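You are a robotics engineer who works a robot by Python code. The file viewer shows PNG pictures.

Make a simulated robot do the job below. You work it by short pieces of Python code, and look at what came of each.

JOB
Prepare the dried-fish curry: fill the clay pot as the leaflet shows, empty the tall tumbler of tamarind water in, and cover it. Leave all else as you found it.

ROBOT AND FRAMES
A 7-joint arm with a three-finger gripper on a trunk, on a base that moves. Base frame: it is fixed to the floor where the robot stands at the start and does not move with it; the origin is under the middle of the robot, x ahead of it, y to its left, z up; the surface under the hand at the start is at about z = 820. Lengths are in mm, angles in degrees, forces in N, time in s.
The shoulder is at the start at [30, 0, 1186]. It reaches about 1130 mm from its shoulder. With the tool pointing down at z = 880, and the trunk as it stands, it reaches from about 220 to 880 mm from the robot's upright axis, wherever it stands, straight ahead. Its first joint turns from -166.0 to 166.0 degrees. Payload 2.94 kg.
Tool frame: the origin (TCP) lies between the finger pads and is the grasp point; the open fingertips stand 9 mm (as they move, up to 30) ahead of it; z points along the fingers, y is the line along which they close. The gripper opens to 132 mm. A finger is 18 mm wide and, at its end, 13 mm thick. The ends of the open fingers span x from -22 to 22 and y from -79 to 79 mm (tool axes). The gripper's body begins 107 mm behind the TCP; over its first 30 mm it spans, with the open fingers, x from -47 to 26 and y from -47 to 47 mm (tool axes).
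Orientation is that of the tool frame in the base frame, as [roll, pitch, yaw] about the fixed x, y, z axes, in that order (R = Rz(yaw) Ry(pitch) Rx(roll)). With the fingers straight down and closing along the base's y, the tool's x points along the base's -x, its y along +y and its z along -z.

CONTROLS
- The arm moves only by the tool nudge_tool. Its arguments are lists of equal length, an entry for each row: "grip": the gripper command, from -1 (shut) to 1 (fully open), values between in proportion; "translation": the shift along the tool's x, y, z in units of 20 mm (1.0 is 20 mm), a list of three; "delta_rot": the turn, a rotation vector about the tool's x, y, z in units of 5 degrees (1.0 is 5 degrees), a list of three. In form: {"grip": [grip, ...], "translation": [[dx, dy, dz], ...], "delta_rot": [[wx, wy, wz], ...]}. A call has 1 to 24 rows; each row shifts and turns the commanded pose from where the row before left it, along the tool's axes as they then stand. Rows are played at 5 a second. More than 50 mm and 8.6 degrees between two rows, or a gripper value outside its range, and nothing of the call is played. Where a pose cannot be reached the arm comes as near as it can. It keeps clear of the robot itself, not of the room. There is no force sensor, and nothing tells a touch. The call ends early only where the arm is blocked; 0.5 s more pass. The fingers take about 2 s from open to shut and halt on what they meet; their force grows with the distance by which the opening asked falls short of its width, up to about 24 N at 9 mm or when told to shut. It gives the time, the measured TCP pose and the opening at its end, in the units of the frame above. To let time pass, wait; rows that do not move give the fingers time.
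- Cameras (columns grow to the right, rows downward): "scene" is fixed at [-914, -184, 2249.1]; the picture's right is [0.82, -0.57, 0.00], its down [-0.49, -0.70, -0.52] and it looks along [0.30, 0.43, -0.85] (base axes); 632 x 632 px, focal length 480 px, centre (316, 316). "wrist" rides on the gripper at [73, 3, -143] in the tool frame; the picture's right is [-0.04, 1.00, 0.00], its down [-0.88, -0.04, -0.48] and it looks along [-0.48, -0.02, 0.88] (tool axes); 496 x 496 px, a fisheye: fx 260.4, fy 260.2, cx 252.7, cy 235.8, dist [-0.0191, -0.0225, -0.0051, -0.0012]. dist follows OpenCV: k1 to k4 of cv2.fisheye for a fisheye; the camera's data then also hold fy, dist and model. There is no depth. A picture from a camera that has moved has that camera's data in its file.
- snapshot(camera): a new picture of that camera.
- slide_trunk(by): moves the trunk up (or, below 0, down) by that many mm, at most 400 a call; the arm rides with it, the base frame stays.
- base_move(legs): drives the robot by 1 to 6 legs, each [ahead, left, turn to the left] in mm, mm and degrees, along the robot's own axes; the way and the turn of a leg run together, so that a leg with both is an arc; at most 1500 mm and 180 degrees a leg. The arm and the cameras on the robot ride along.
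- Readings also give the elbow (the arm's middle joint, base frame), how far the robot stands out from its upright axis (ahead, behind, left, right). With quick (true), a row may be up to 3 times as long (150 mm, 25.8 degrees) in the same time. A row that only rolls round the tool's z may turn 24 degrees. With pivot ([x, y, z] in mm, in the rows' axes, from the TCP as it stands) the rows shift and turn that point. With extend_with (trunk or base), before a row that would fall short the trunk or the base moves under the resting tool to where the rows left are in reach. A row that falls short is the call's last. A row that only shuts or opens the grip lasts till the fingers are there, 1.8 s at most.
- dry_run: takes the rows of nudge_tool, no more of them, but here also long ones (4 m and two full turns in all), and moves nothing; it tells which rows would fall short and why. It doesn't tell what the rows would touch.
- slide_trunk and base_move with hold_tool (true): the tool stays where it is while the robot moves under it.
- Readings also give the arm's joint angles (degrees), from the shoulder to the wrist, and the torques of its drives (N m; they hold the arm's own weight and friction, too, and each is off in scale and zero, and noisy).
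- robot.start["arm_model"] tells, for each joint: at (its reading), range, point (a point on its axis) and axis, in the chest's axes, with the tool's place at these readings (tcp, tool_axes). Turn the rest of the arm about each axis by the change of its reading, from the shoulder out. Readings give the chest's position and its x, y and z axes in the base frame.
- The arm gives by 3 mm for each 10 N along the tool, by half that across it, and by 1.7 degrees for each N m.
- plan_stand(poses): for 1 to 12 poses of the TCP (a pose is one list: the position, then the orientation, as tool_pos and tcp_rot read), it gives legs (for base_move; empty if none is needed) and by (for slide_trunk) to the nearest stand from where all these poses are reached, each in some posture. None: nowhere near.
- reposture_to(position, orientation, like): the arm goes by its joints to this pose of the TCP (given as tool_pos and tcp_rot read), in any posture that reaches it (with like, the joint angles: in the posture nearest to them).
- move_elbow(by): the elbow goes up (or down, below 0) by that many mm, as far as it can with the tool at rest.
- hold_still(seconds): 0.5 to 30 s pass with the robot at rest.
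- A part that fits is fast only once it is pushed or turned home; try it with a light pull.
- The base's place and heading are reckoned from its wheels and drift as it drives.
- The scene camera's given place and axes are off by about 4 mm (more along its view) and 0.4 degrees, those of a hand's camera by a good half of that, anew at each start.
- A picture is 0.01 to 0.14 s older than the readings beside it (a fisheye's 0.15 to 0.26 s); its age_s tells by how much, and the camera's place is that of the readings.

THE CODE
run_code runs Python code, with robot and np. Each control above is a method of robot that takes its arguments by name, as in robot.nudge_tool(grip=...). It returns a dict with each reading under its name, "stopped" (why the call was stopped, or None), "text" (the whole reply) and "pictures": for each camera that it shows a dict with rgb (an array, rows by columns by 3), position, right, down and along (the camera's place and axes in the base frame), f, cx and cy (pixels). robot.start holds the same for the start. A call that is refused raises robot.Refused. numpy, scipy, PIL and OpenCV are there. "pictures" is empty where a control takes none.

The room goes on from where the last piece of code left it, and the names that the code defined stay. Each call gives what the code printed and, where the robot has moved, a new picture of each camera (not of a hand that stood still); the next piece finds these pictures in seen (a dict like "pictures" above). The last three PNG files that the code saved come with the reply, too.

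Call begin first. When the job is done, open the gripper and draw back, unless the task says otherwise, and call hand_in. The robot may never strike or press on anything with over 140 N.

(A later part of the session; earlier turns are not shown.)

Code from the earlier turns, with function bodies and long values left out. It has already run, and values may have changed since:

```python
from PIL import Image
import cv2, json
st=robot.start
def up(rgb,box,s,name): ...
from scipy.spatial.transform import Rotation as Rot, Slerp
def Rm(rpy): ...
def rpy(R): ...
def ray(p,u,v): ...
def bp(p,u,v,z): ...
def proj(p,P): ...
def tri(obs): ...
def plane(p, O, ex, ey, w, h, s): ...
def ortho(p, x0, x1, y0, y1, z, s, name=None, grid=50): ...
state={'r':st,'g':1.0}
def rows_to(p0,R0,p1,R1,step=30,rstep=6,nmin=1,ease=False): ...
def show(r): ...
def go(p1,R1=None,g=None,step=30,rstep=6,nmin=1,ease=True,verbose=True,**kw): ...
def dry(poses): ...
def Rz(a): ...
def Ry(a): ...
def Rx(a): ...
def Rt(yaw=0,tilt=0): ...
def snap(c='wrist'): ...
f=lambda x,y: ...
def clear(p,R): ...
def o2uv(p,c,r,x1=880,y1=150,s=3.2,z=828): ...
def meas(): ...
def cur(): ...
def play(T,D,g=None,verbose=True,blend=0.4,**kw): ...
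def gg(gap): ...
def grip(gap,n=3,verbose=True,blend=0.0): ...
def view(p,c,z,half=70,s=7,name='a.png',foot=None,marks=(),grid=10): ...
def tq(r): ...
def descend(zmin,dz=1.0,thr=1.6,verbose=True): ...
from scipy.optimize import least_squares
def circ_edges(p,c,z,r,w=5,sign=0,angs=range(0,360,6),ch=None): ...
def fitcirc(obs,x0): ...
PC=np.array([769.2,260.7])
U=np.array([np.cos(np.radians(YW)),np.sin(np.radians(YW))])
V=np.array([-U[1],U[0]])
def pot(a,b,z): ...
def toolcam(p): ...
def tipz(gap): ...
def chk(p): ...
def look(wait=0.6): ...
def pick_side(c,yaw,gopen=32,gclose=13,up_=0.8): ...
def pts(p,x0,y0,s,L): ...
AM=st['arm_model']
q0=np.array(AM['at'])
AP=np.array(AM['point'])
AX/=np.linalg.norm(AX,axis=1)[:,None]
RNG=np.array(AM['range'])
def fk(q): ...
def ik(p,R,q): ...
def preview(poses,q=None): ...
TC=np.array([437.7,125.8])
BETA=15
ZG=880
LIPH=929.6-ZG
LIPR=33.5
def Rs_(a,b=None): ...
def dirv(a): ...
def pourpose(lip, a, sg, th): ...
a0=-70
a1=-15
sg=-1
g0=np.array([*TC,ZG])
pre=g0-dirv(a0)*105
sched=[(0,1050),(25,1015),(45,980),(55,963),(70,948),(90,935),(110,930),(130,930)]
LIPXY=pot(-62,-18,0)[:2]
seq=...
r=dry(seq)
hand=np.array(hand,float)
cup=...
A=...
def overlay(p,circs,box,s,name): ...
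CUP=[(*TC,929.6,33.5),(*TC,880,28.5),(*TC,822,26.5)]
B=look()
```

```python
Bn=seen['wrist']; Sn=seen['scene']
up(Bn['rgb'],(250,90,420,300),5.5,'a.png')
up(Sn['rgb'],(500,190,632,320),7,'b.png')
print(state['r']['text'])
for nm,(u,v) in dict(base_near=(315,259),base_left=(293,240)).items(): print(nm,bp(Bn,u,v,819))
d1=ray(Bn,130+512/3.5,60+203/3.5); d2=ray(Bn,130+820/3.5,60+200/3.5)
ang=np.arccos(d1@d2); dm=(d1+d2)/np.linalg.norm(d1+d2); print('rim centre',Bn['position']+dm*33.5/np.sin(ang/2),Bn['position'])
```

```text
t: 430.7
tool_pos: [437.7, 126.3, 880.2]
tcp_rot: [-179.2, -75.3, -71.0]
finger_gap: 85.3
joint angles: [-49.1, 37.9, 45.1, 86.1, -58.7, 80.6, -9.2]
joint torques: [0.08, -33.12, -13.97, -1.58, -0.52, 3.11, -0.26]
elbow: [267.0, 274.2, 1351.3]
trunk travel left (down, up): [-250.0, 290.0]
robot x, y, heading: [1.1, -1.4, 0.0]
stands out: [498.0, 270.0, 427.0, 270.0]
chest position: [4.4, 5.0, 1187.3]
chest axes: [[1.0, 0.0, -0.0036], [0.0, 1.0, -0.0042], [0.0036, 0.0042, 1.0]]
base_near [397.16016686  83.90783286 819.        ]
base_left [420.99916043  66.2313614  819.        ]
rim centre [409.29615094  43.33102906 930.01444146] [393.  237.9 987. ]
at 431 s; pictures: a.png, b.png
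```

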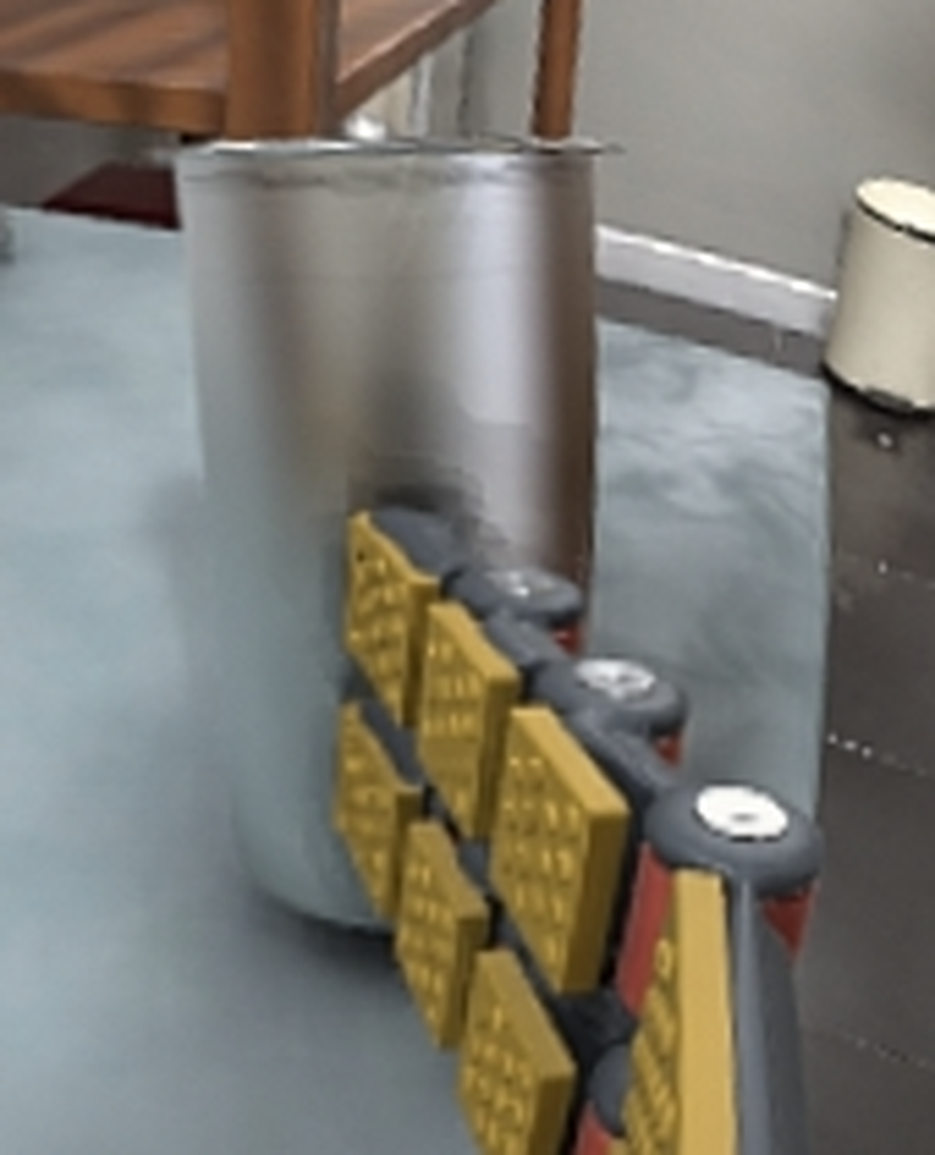

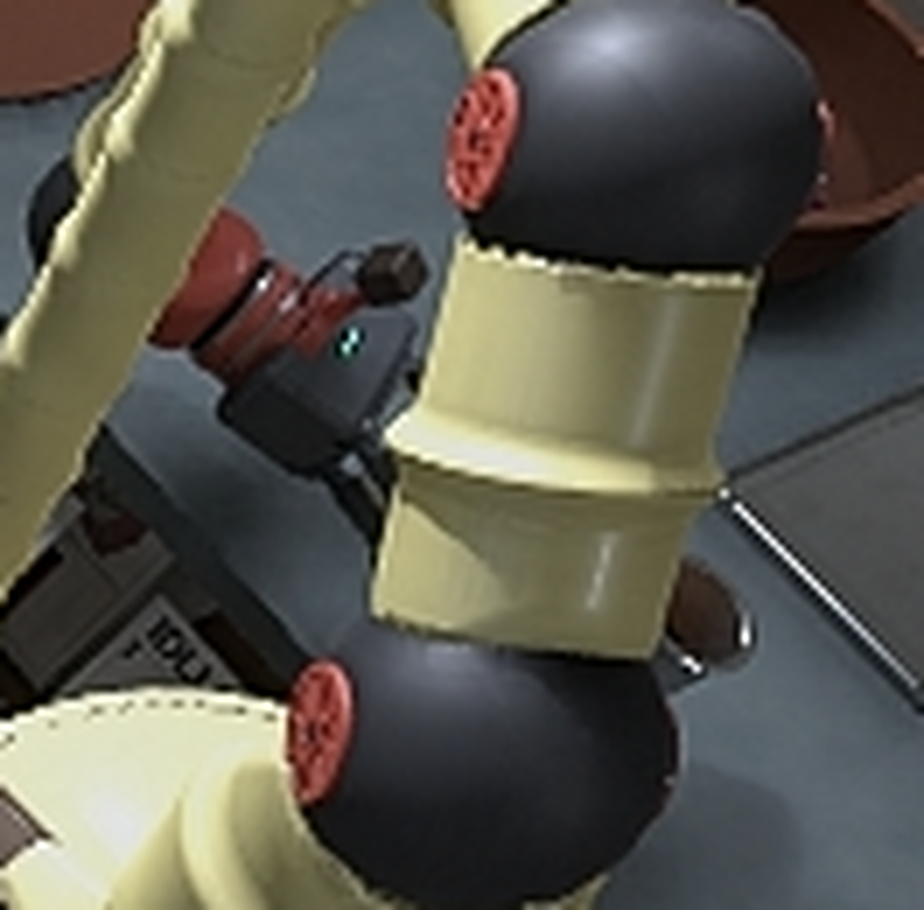

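```python
p,R=cur()
go(p-dirv(a0)*12,R,step=1.2,blend=0)
C1=look()
go(p-dirv(a0)*26,R,step=1.0,blend=0)
C2=look()
up(C1['rgb'],(230,70,420,300),3.5,'a.png')
up(C2['rgb'],(230,70,420,300),3.5,'b.png')
```

```text
t 433.3 pos [433.0, 136.8, 880.7] rot [-179.1, -75.2, -71.0] gap 85.3 dev [-0.6 -0.5  0.6] [-0.1 -0.2 -0. ] J [-50.4, 38.4, 44.7, 85.4, -57.5, 81.1, -9.5] 
t 437.4 pos [427.9, 148.5, 881.5] rot [-179.2, -75.2, -70.9] gap 85.3 dev [-0.9 -1.9  1.4] [-0.1 -0.2 -0. ] J [-51.7, 38.9, 44.2, 84.7, -56.2, 81.7, -10.0]
at 438 s; pictures: scene, wrist, a.png, b.png
```

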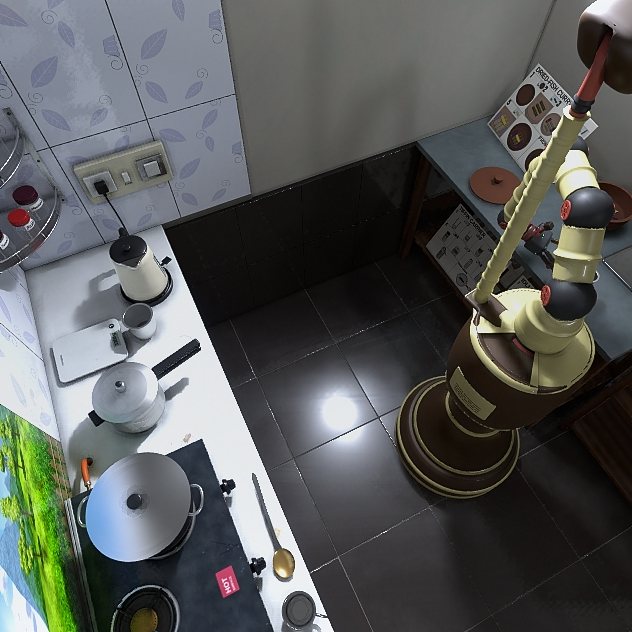

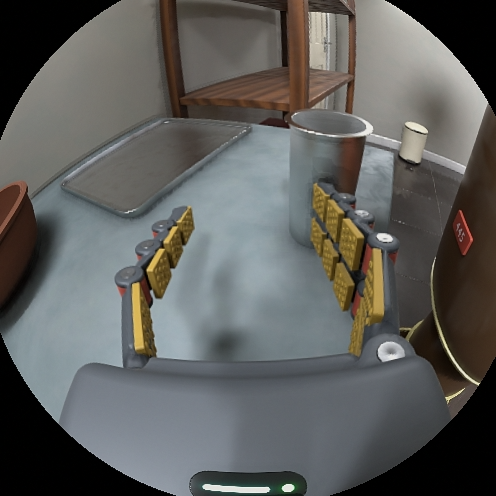

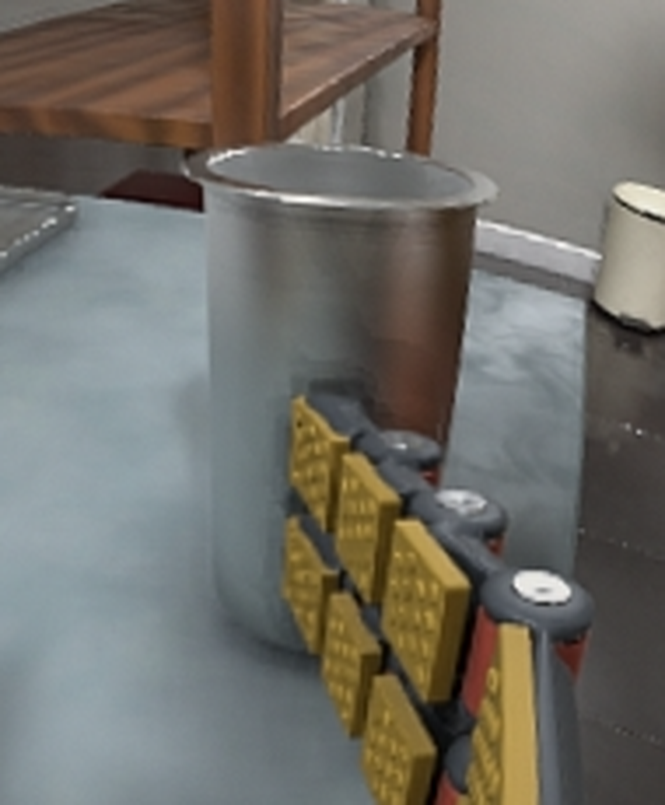

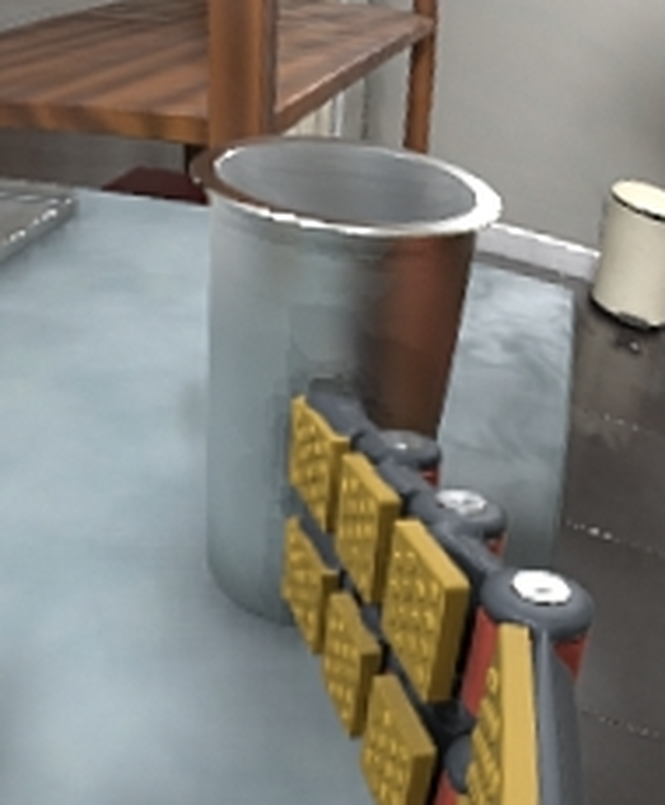

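```python
p,R=cur()
go(p-dirv(a0)*40,R,step=6)
rim=pts(C2,230,70,3.5,[(190,172),(502,212),(320,138),(370,237),(260,218),(430,156),(240,145),(460,232)])
P=np.array([bp(*o,929.6) for o in rim])
s=least_squares(lambda x:np.hypot(P[:,0]-x[0],P[:,1]-x[1])-33.5,[400,75]); print(s.x,s.fun.round(1))
TC2=s.x
g0=np.array([*TC2,ZG])
go(g0-dirv(a0)*90+[0,0,70],Rs_(a0,35),step=12,rstep=4,g=gg(115))
A=look()
CUP=[(*TC2,929.6,33.5),(*TC2,880,28.5),(*TC2,822,26.5)]
overlay(A,CUP,(150,60,350,280),4.5,'a.png')
```

```text
t 440.1 pos [415.8, 187.5, 879.5] rot [-179.2, -75.2, -70.9] gap 85.3 dev [ 0.7 -0.5 -0.6] [-0.1 -0.2 -0. ] J [-55.4, 40.9, 42.5, 82.0, -52.4, 83.8, -11.5] 
[393.58626239  73.59313224] [ 0.  -1.  -0.2  0.6  1.4  2.  -2.3 -2. ]
t 442.5 pos [364.1, 157.5, 951.1] rot [-180.0, -54.7, -69.6] gap 115.2 dev [ 1.3 -0.7  1.1] [0.3 0.1 0.4] J [-54.7, 14.6, 43.7, 103.1, -47.3, 66.3, -16.5]
at 443 s; pictures: scene, wrist, a.png
```

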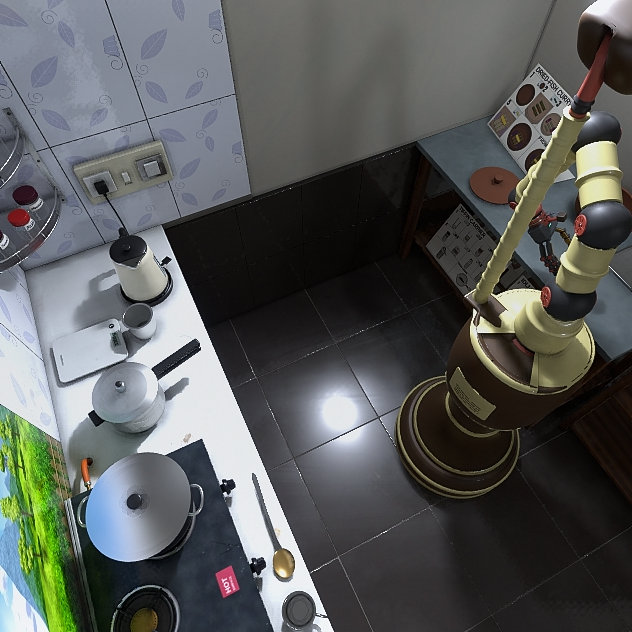

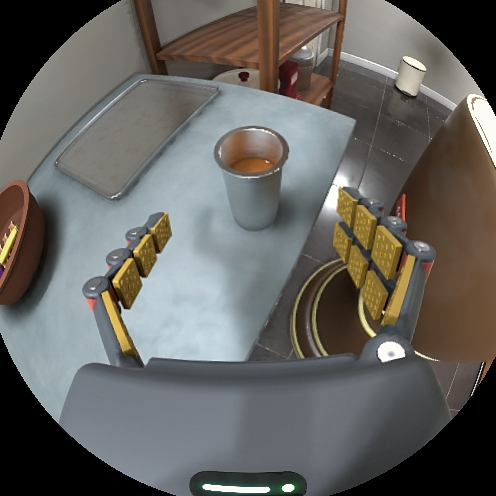

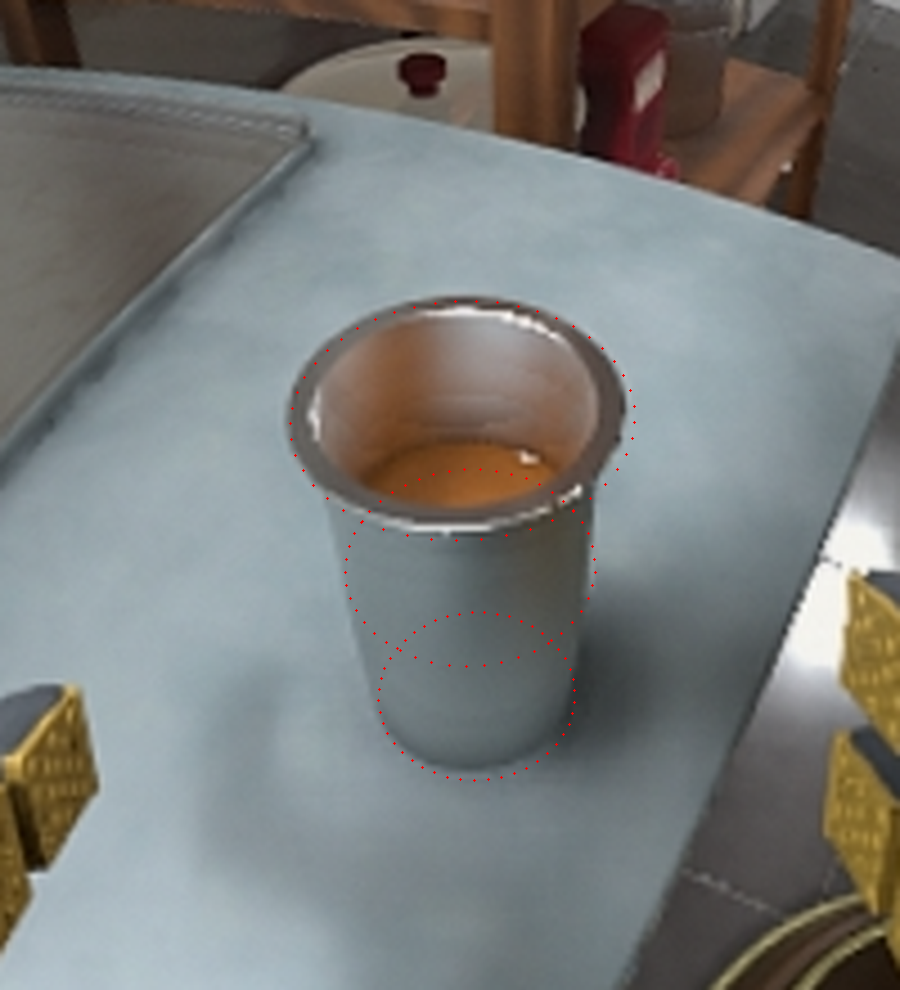

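```python
TC2=np.array([395.,72.5]); g0=np.array([*TC2,ZG])
CUP=[(*TC2,929.6,33.5),(*TC2,880,28.5),(*TC2,822,26.5)]
go(g0-dirv(a0)*95,Rs_(a0),step=12,rstep=4,g=gg(120))
go(g0-dirv(a0)*55,Rs_(a0),step=8)
A=look()
overlay(A,CUP,(150,60,350,280),4,'a.png')
```

```text
t 445.0 pos [363.1, 161.7, 880.6] rot [-179.9, -75.1, -70.4] gap 119.8 dev [ 0.6 -0.1  0.6] [-0.1 -0.1 -0.3] J [-58.8, 36.8, 46.0, 88.0, -49.5, 80.8, -6.9] 
t 446.8 pos [375.6, 123.5, 881.3] rot [179.8, -75.0, -69.6] gap 119.8 dev [-0.6 -0.7  1.3] [-0.   0.   0.2] J [-55.1, 34.8, 47.8, 90.9, -54.0, 78.6, -5.2]
at 447 s; pictures: scene, wrist, a.png
```

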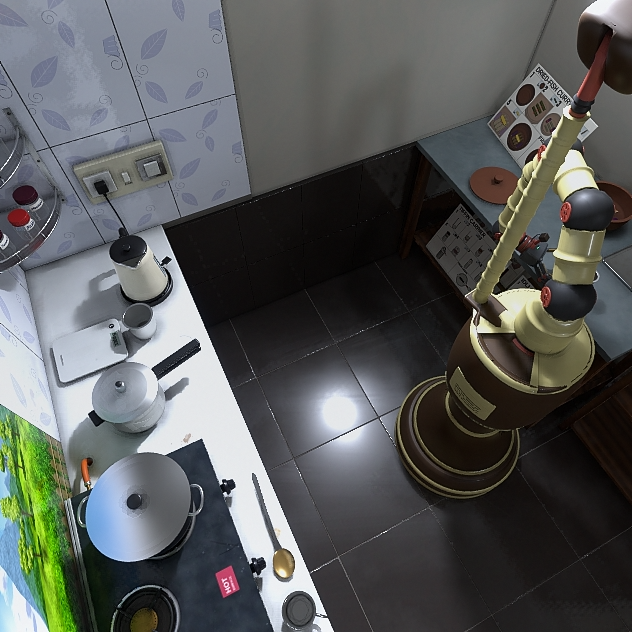

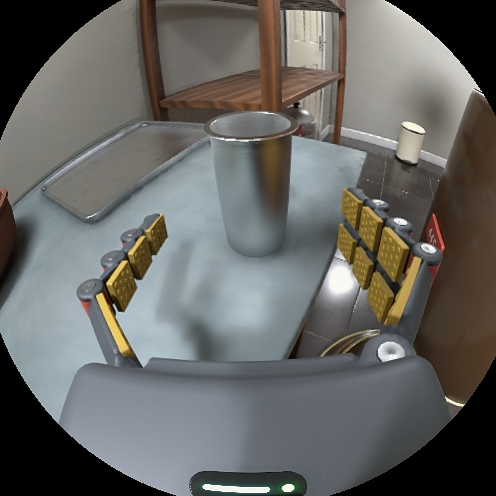

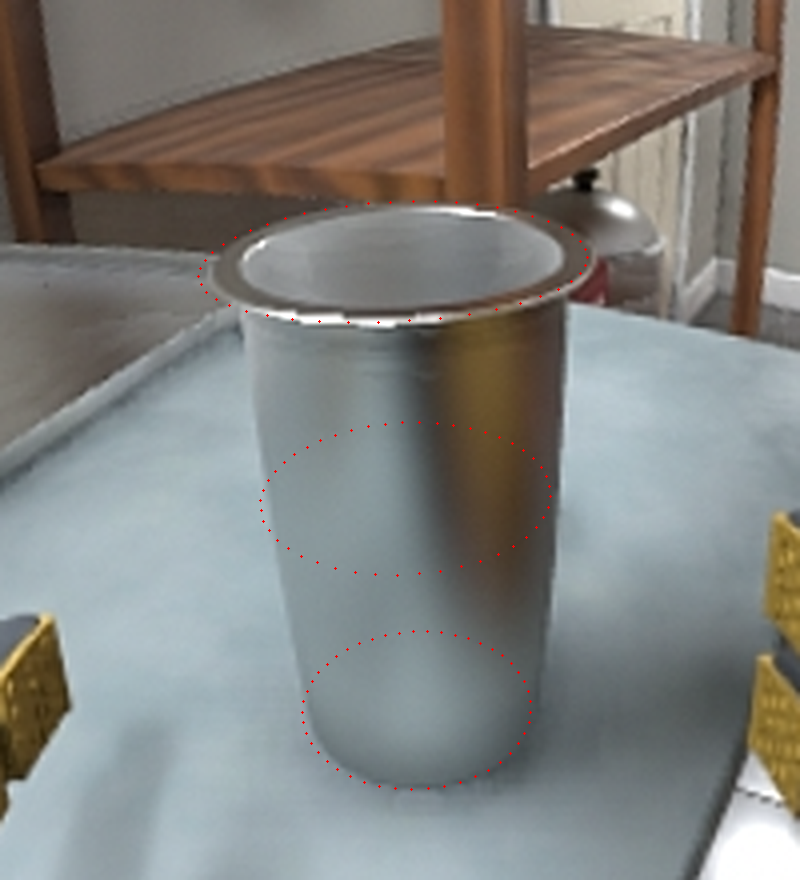

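```python
g0=np.array([394.5,72.5,ZG])
go(g0-dirv(a0)*28,Rs_(a0),step=6)
A=look()
overlay(A,CUP,(150,80,350,320),3.5,'a.png')
```

```text
t 449.1 pos [384.6, 98.6, 879.7] rot [179.9, -75.0, -69.6] gap 119.8 dev [-0.3 -0.2 -0.3] [-0.   0.   0.3] J [-52.2, 33.8, 48.9, 92.5, -57.1, 77.4, -3.9]
at 450 s; pictures: scene, wrist, a.png
```

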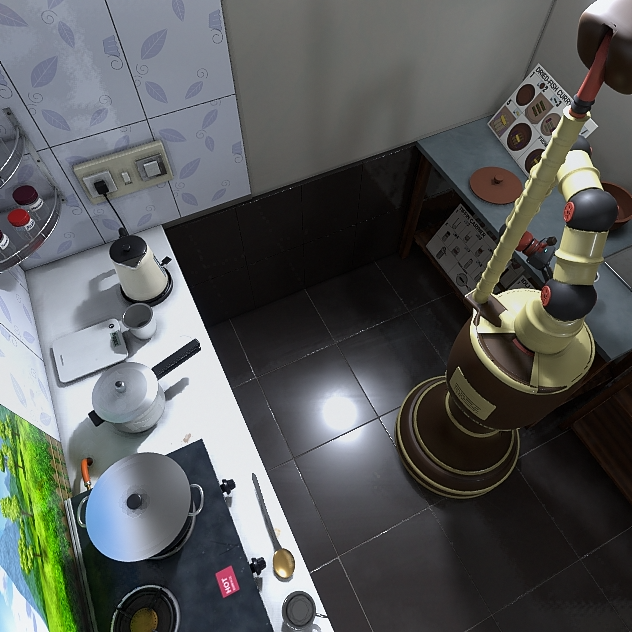

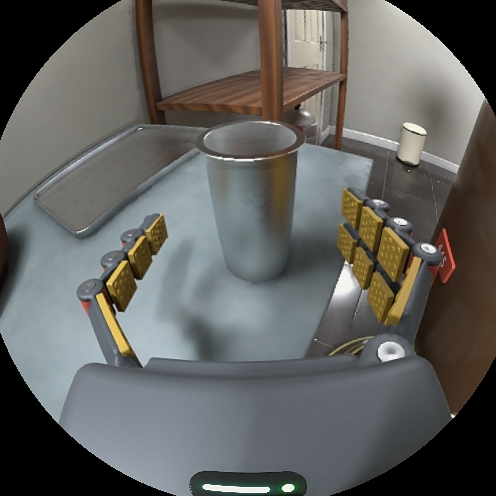

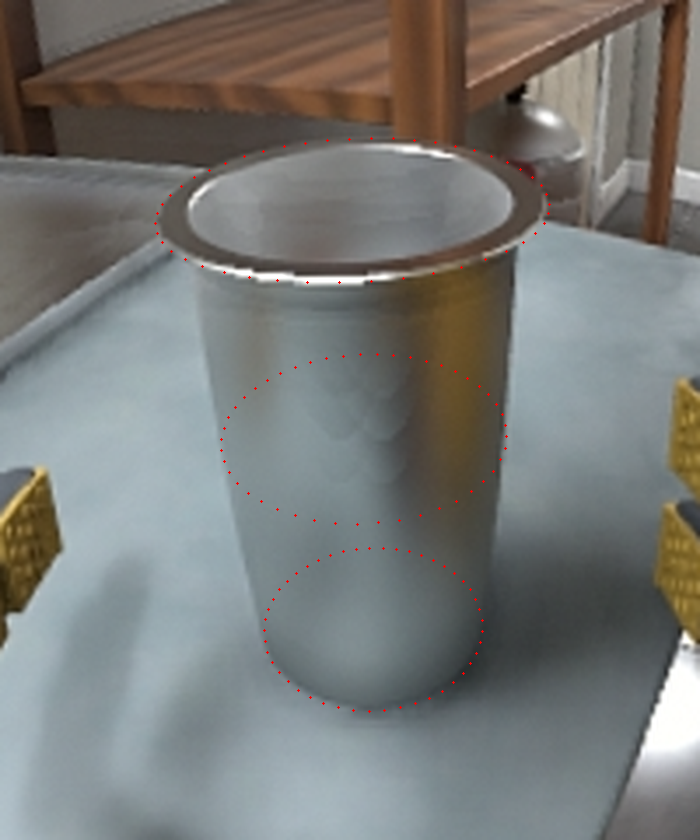

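```python
go(g0,Rs_(a0),step=6)
A=look()
grip(72,5)
B=look()
overlay(B,CUP,(130,100,380,360),3.2,'a.png')
```

```text
t 451.6 pos [394.9, 73.0, 879.7] rot [179.7, -74.9, -69.9] gap 119.8 dev [ 0.4  0.5 -0.3] [ 0.1  0.1 -0.2] J [-48.8, 33.1, 49.7, 93.6, -60.2, 76.6, -3.0] 
t 454.1 pos [393.4, 72.1, 880.4] rot [-179.7, -74.8, -70.6] gap 72.0 dev [-1.3 -0.6  0.5] [ 0.2 -0.  -0.2] J [-48.8, 32.9, 49.8, 93.8, -60.2, 76.4, -2.8]
at 455 s; pictures: scene, wrist, a.png
```

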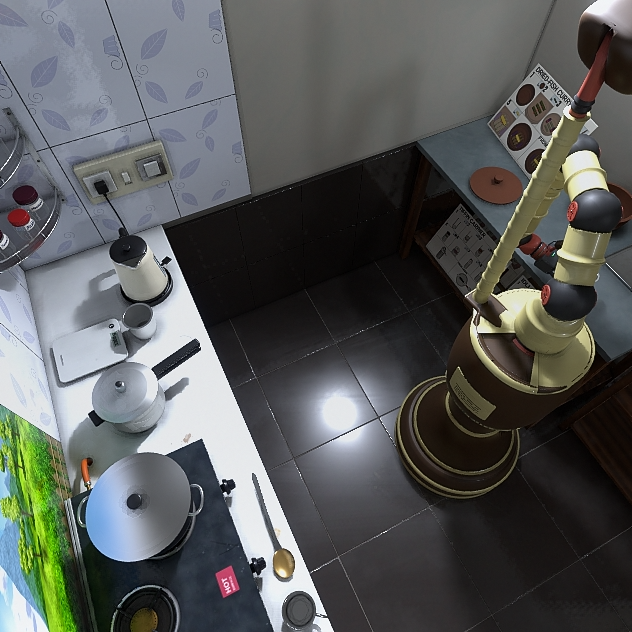

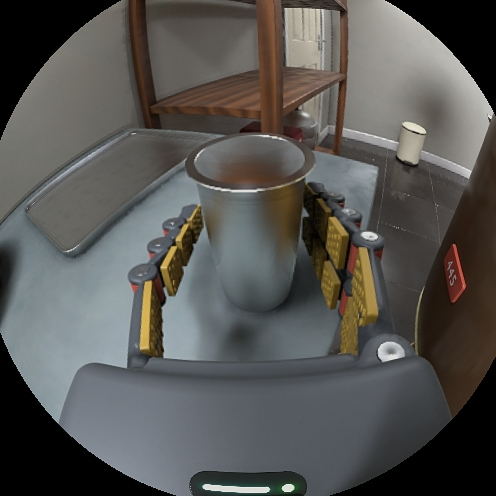

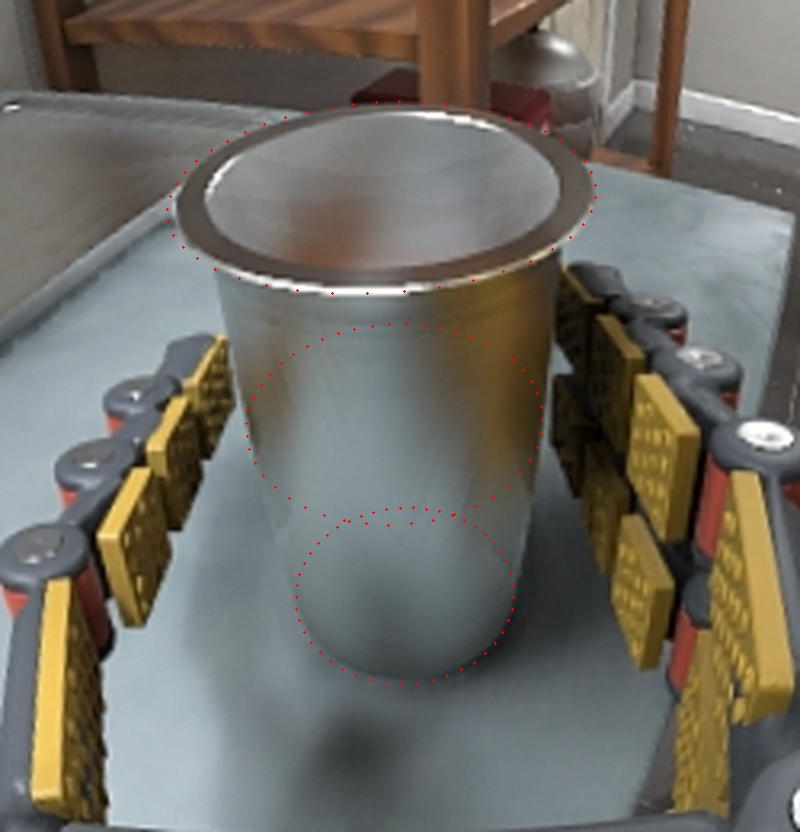

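```python
grip(60,3); grip(44,5)
pg,Rg=meas()
go(g0+[0,0,15],Rs_(a0),step=4)
go(g0+[0,0,50],Rs_(a0),step=8)
B=look(1.0); show(state['r']); print(state['r']['joint torques'])
p,R=meas()
overlay(B,[(p[0],p[1],z+p[2]-880,r_) for _,_,z,r_ in CUP],(130,100,380,360),3.2,'a.png')
```

```text
t 456.1 pos [395.0, 72.5, 879.3] rot [179.9, -75.0, -70.4] gap 60.0 dev [ 0.3 -0.2 -0.6] [-0.  -0.  -0.4] J [-48.8, 33.0, 49.8, 93.7, -60.2, 76.5, -2.9] 
t 458.1 pos [395.1, 72.9, 880.3] rot [180.0, -74.9, -70.3] gap 53.4 dev [0.4 0.2 0.4] [ 0.1 -0.  -0.2] J [-48.7, 33.0, 49.7, 93.7, -60.2, 76.6, -3.0] 
t 459.4 pos [394.1, 71.9, 893.5] rot [179.8, -74.8, -70.1] gap 53.4 dev [-0.4 -0.6 -1.5] [ 0.2  0.1 -0.3] J [-48.7, 30.9, 49.3, 95.4, -60.1, 76.9, -3.7] 
t 461.4 pos [395.4, 71.5, 930.5] rot [-179.4, -75.3, -70.5] gap 53.4 dev [ 0.9 -1.   0.5] [-0.2 -0.2  0.1] J [-49.0, 26.2, 48.3, 99.0, -60.0, 78.3, -5.4] 
t 462.4 pos [395.4, 71.4, 930.4] rot [-179.4, -75.4, -70.5] gap 53.4 J [-49.0, 26.2, 48.3, 99.0, -60.0, 78.3, -5.3] stopped None
[-0.36, -29.8, -13.13, -0.5, -0.39, 3.96, -0.24]
at 462 s; pictures: scene, wrist, a.png
```

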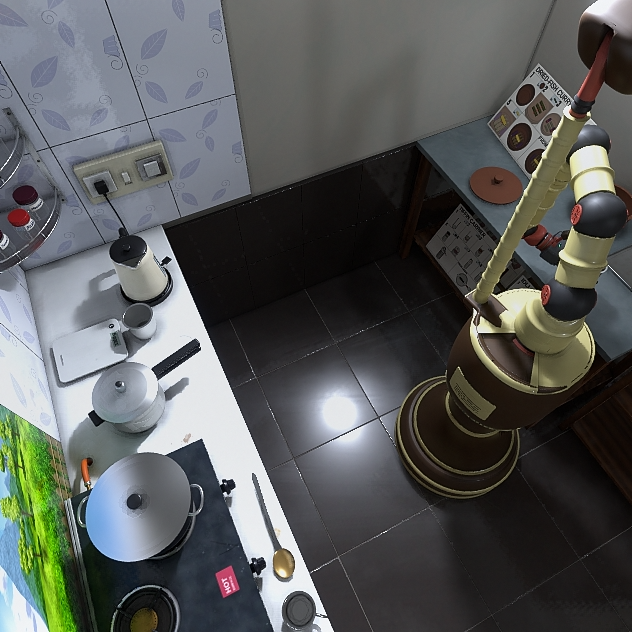

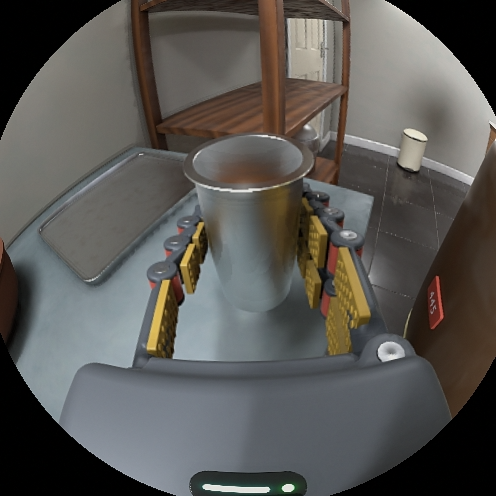

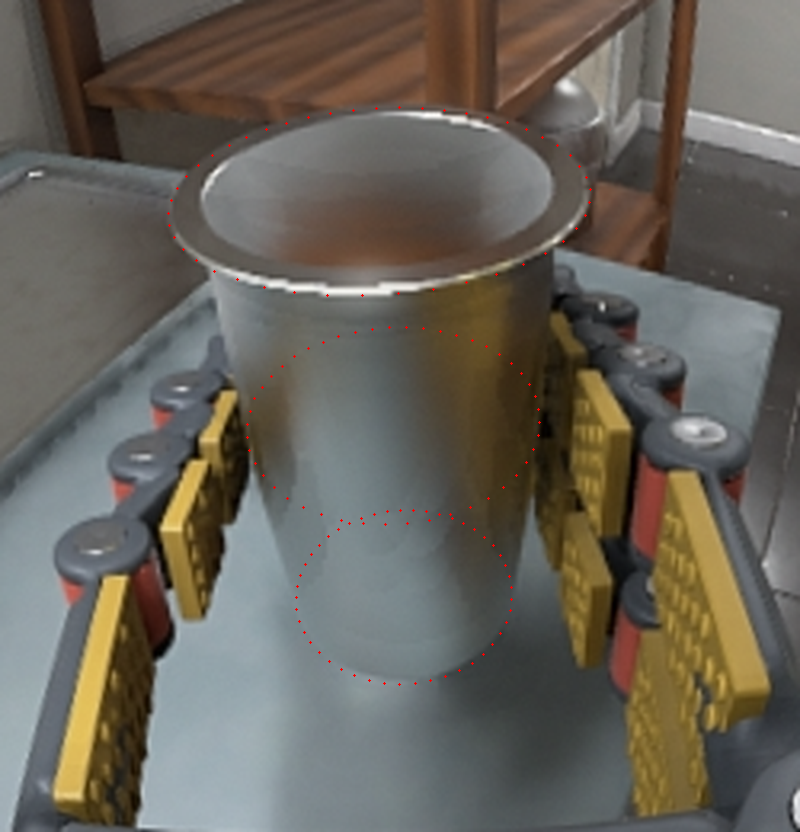

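```python
seq=[(np.array([410,80,1000.]),Rs_(a0))]+[pourpose([*LIPXY,z],a1,sg,th) for th,z in sched]
r=dry(seq)
if 'would fall short' not in r['text']:
    go(*seq[0],step=10)
    go(*seq[1],step=14,rstep=3)
    A=look()
    overlay(A,[(*PC,897,108.5),(*PC,897,97.8)],(0,0,496,496),2,'a.png')
```

```text
every row is in reach
t 465.0 pos [410.4, 79.7, 1001.3] rot [179.5, -74.9, -69.4] gap 53.4 dev [ 0.4 -0.3  1.3] [0.  0.2 0.1] J [-48.0, 18.6, 44.1, 103.3, -59.6, 81.6, -12.3] 
t 471.6 pos [696.4, 220.4, 1001.2] rot [179.7, -74.9, -14.7] gap 53.4 dev [-0.2  0.3  0.6] [-0.   0.1  0. ] J [-34.6, 23.6, 42.8, 92.3, -123.6, 62.3, -18.0]
at 472 s; pictures: scene, wrist, a.png
```

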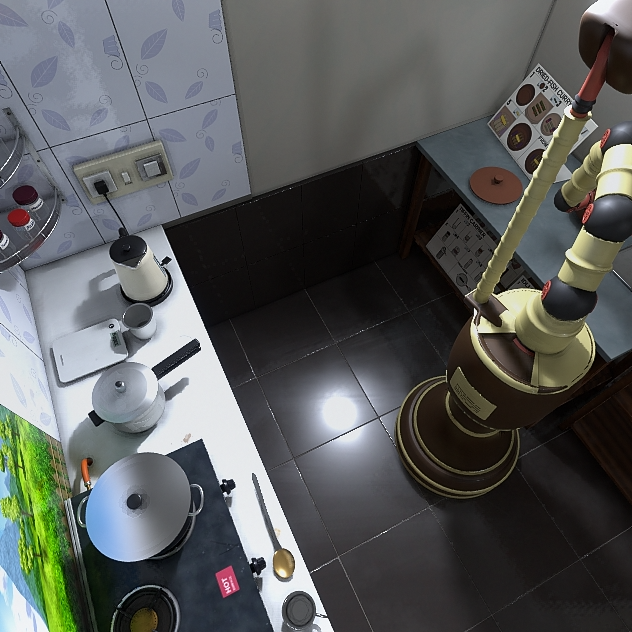

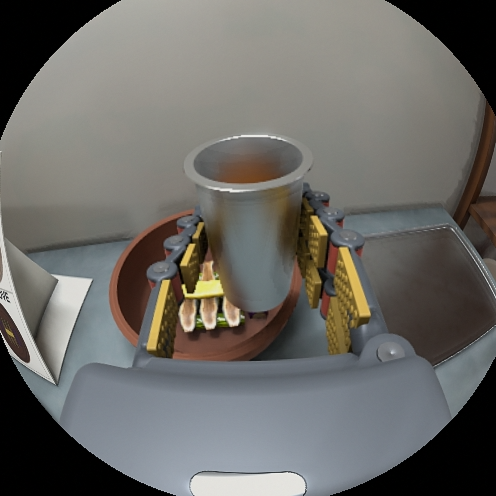

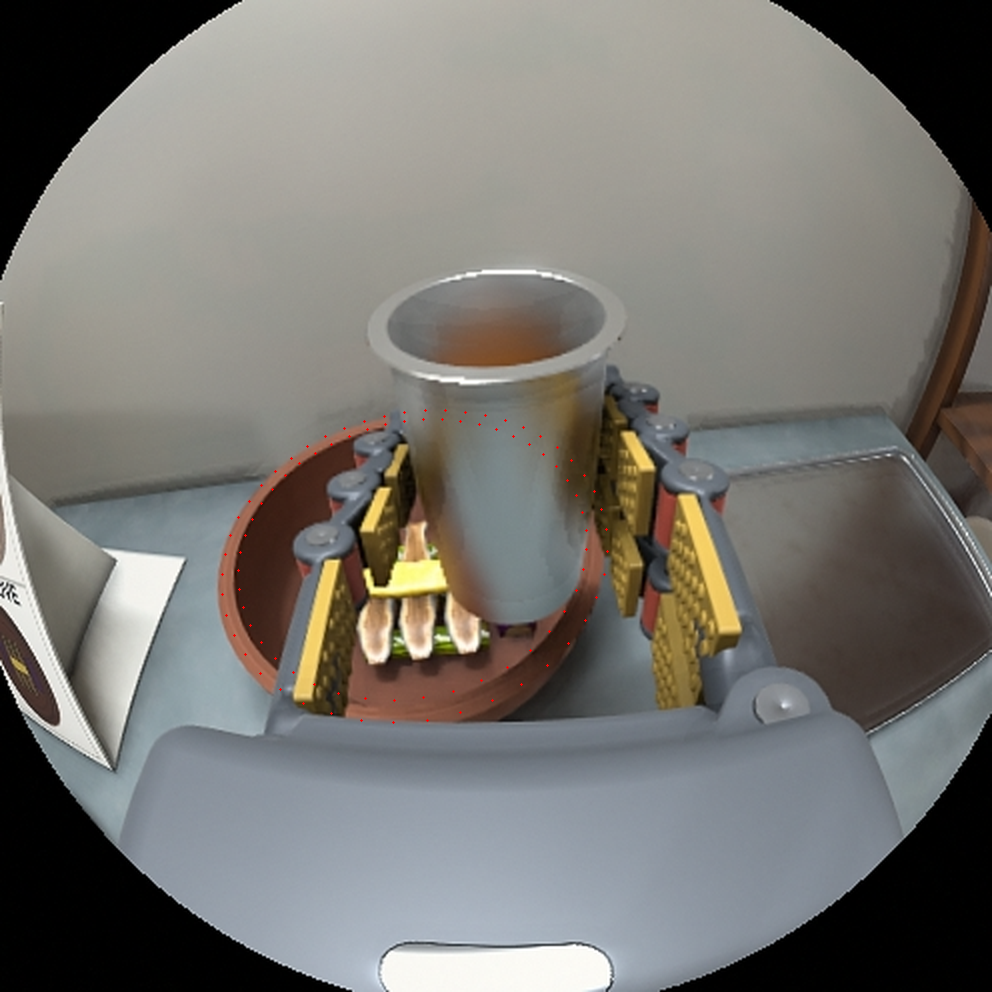

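```python
def follow(poses,**kw):
    p0,R0=cur(); T=[];D=[]
    for p1,R1 in poses:
        T.append((R0.T@(p1-p0)/20).tolist()); D.append((np.degrees(Rot.from_matrix(R0.T@R1).as_rotvec())/5).tolist()); p0,R0=p1,R1
    return play(T,D,**kw)
ths=[s[0] for s in sched]; zs=[s[1] for s in sched]
def pp(th): return pourpose([*LIPXY,np.interp(th,ths,zs)],a1,sg,th)
follow([pp(t) for t in np.linspace(0,45,23)[1:]])
A=look()
def lipnow():
    p,R=meas(); return p+R@(Rs_(0).T@np.array([0,LIPR,LIPH]))
L=lipnow(); print(L,(L[:2]-PC)@U,(L[:2]-PC)@V)
overlay(A,[(*PC,897,108.5),(*PC,897,97.8),(*L,1),(L[0],L[1],826,3)],(0,0,496,496),2,'a.png')
```

```text
t 476.9 pos [689.8, 194.1, 968.0] rot [104.9, -42.8, 53.9] gap 53.4 dev [-0.2 -1.3 -0.6] [-0.1  0.4 -0.1] J [-36.2, 34.2, 37.5, 90.3, -113.7, 71.4, -62.5] 
[705.44244714 250.78955187 979.31207848] -61.55872496055494 -19.33302639268789
at 478 s; pictures: scene, wrist, a.png
```

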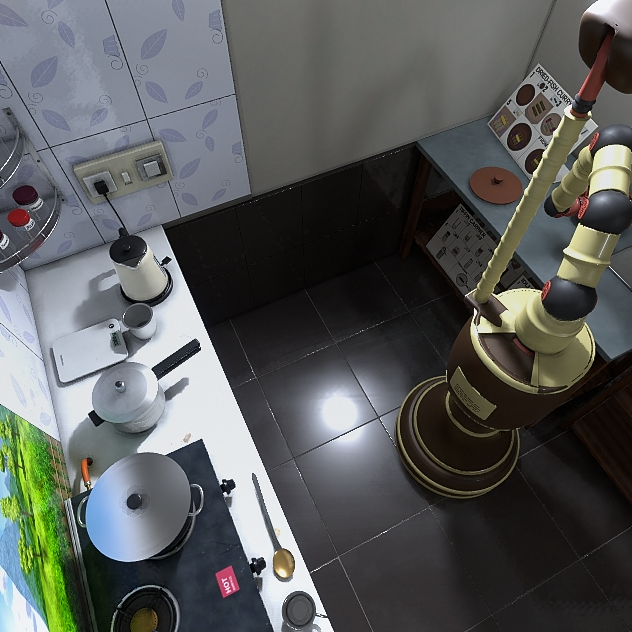

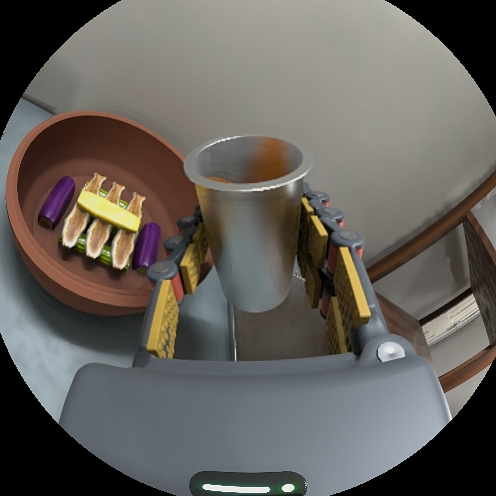

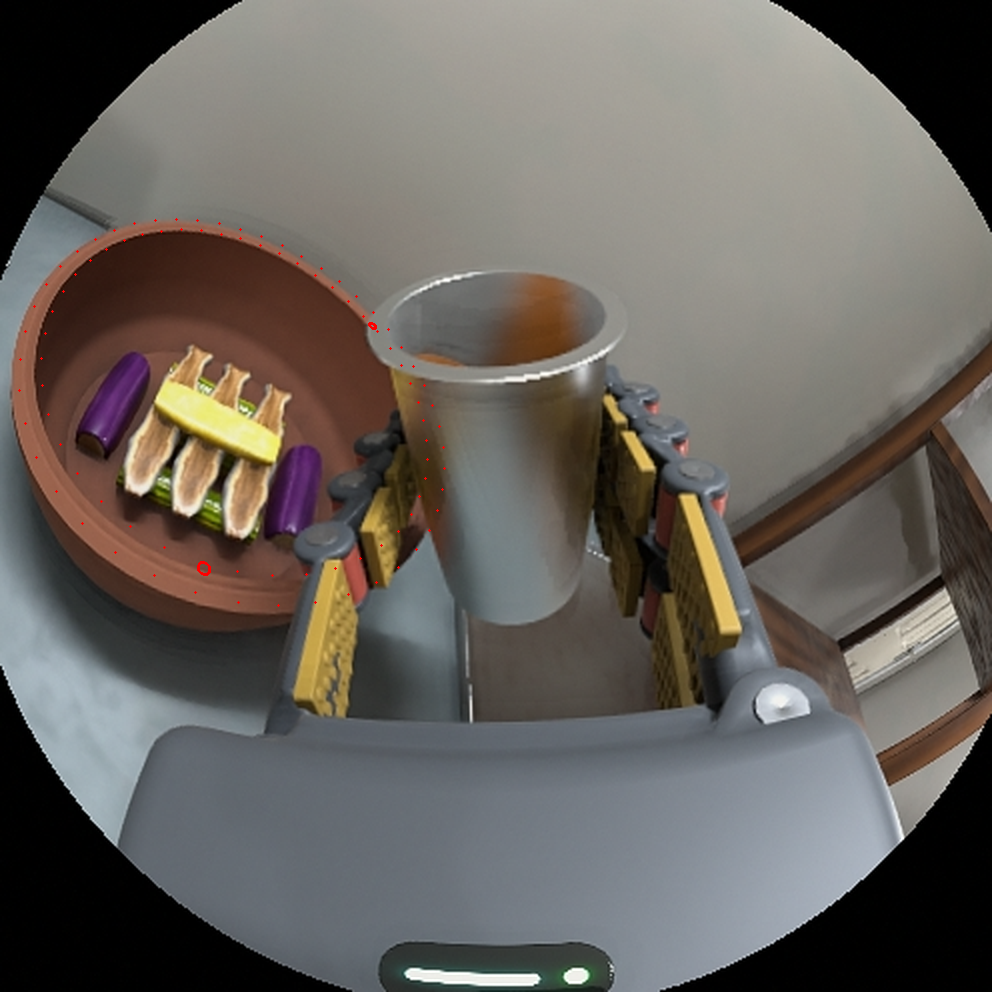

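```python
LIPXY=pot(-60,-8,0)[:2]
go(*pp(45),step=4)
follow([pp(t) for t in np.linspace(45,75,21)[1:]])
A=snap()
follow([pp(t) for t in np.linspace(75,105,21)[1:]])
B=snap()
follow([pp(t) for t in np.linspace(105,130,13)[1:]])
C=look(3.0)
up(A['rgb'],(0,0,330,330),2.6,'a.png'); up(B['rgb'],(0,0,330,330),2.6,'b.png'); up(C['rgb'],(0,0,330,330),2.6,'c.png')
```

```text
t 479.0 pos [693.3, 203.9, 968.7] rot [104.2, -42.9, 54.7] gap 53.4 dev [-0.2 -1.1  0.1] [-0.3 -0.1  0.2] J [-36.8, 35.0, 37.1, 89.4, -113.6, 71.6, -63.1] 
t 483.3 pos [693.4, 207.8, 963.1] rot [94.0, -14.7, 59.3] gap 53.4 dev [-0.6  0.7 -1.2] [ 0.2 -0.1 -0.2] J [-38.2, 42.3, 33.6, 86.4, -110.2, 79.8, -91.5] 
t 488.0 pos [700.0, 223.8, 976.1] rot [86.1, 14.5, 59.6] gap 53.4 dev [ 1.5 -0.1 -0.3] [0.  0.1 0.1] J [-39.1, 47.6, 30.3, 84.6, -111.7, 87.5, -120.3] 
t 490.9 pos [703.9, 246.5, 987.0] rot [77.4, 38.3, 55.4] gap 53.4 dev [-0.5  0.6 -0.5] [-0.1 -0.3 -0.1] J [-39.7, 51.3, 27.8, 83.6, -115.3, 92.8, -144.3]
at 494 s; pictures: scene, wrist, a.png, b.png, c.png
```

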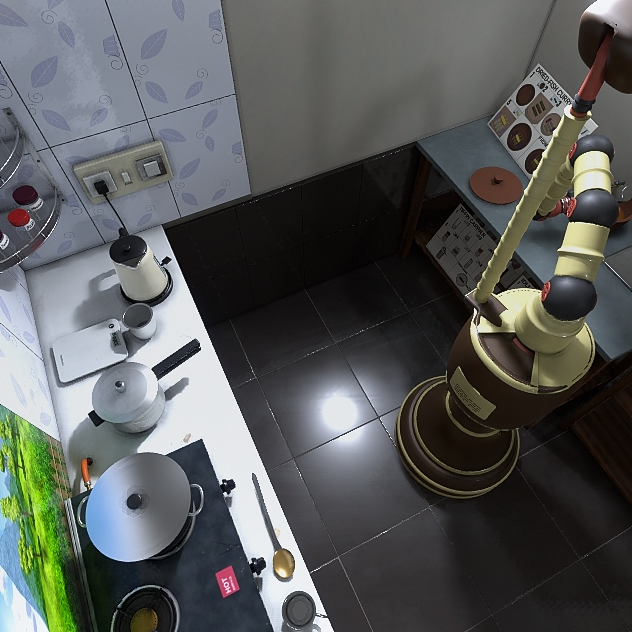

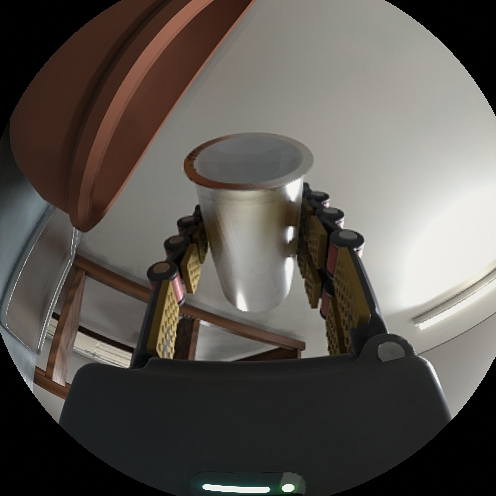

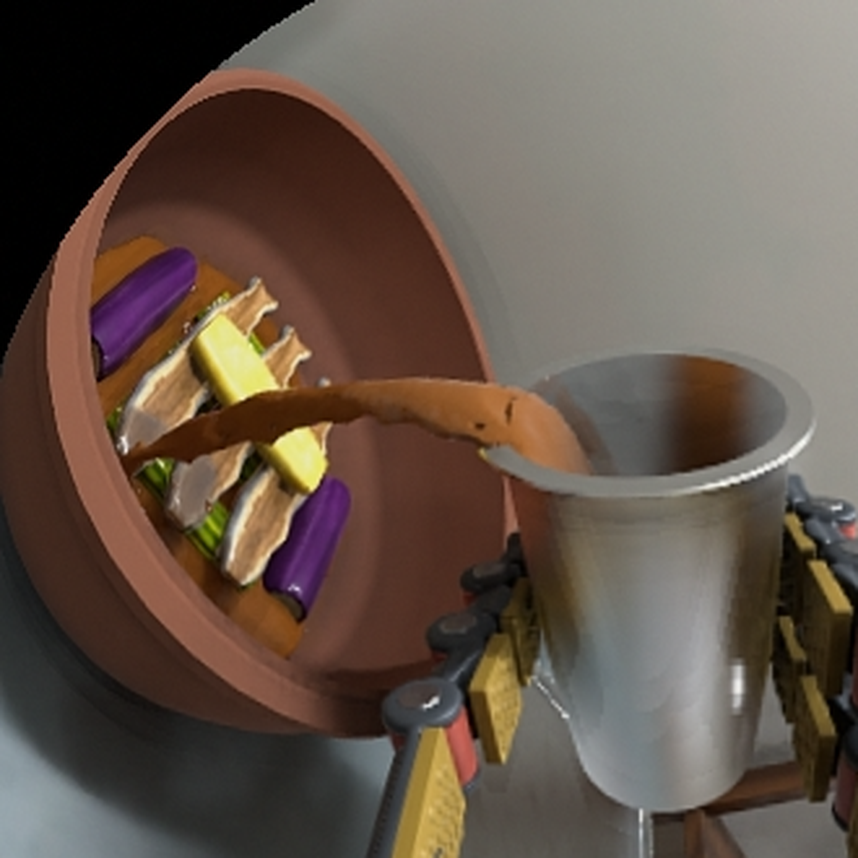

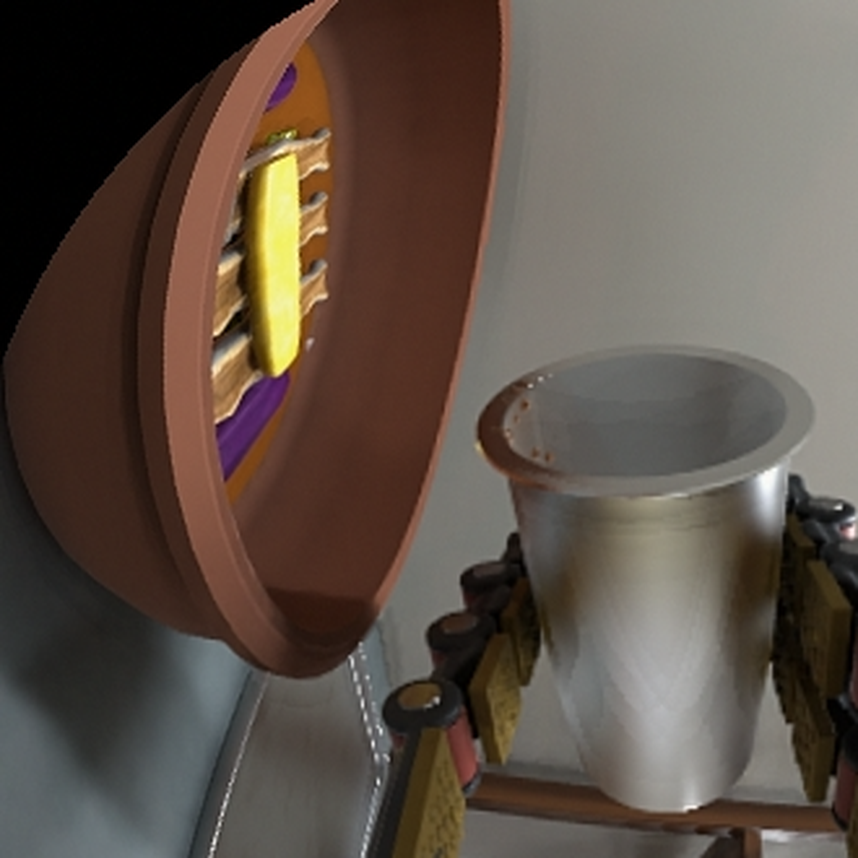

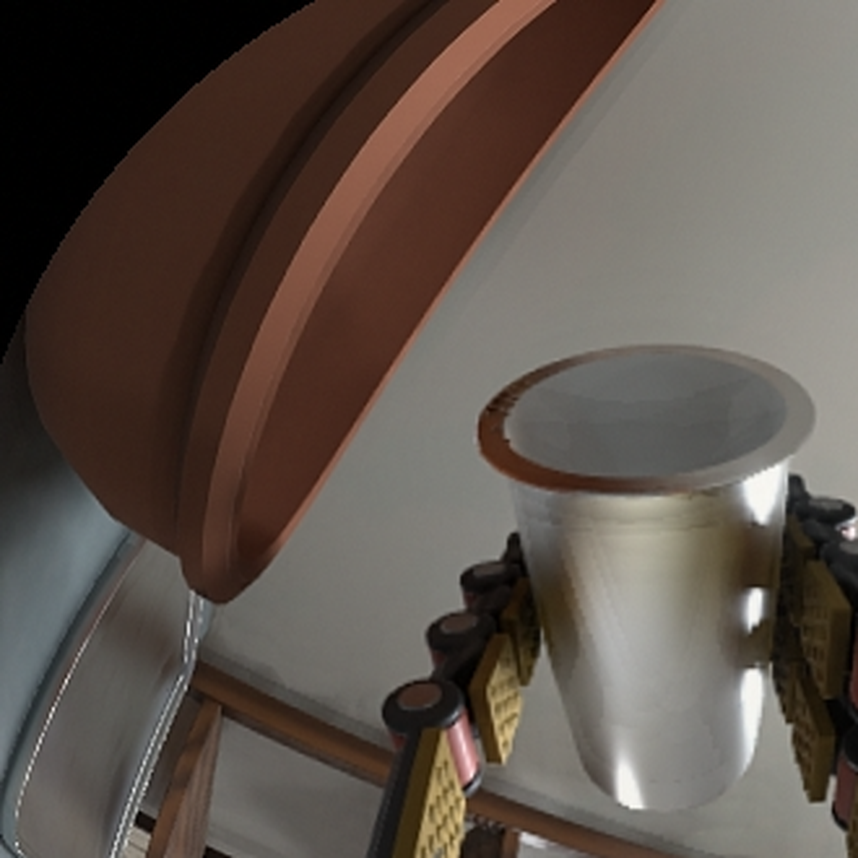

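```python
look(3.0)
follow([pp(t) for t in np.linspace(130,60,21)[1:]])
follow([pp(t) for t in np.linspace(60,0,19)[1:]])
A=look()
HOME=np.array([426.,119.])
go([*HOME,1000],Rs_(a0),step=18,rstep=4)
go([*HOME,905],Rs_(a0),step=12)
B=look()
up(A['rgb'],(80,180,330,380),3.5,'a.png')
```

```text
t 501.4 pos [694.4, 202.9, 962.2] rot [98.8, -28.7, 57.5] gap 53.4 dev [ 1.2 -1.2 -0. ] [-0.   0.3 -0.2] J [-37.4, 38.9, 35.3, 87.6, -111.2, 75.3, -77.7] 
t 505.5 pos [699.6, 230.2, 1001.5] rot [-179.8, -75.1, -15.1] gap 53.4 dev [-0.4  0.8  1.1] [ 0.  -0.1  0.1] J [-35.2, 24.1, 42.9, 90.9, -122.9, 61.9, -18.8] 
t 510.8 pos [425.3, 118.6, 999.8] rot [179.9, -75.2, -70.1] gap 53.4 dev [-0.7 -0.4 -0.2] [-0.2 -0.  -0.2] J [-49.8, 22.1, 42.7, 97.4, -57.4, 84.3, -15.2] 
t 513.3 pos [425.9, 118.9, 904.5] rot [179.9, -74.8, -69.6] gap 53.4 dev [-0.1 -0.1 -0.5] [0.2 0.1 0.3] J [-49.7, 33.3, 45.8, 90.1, -58.4, 80.1, -9.3]
at 514 s; pictures: scene, wrist, a.png
```

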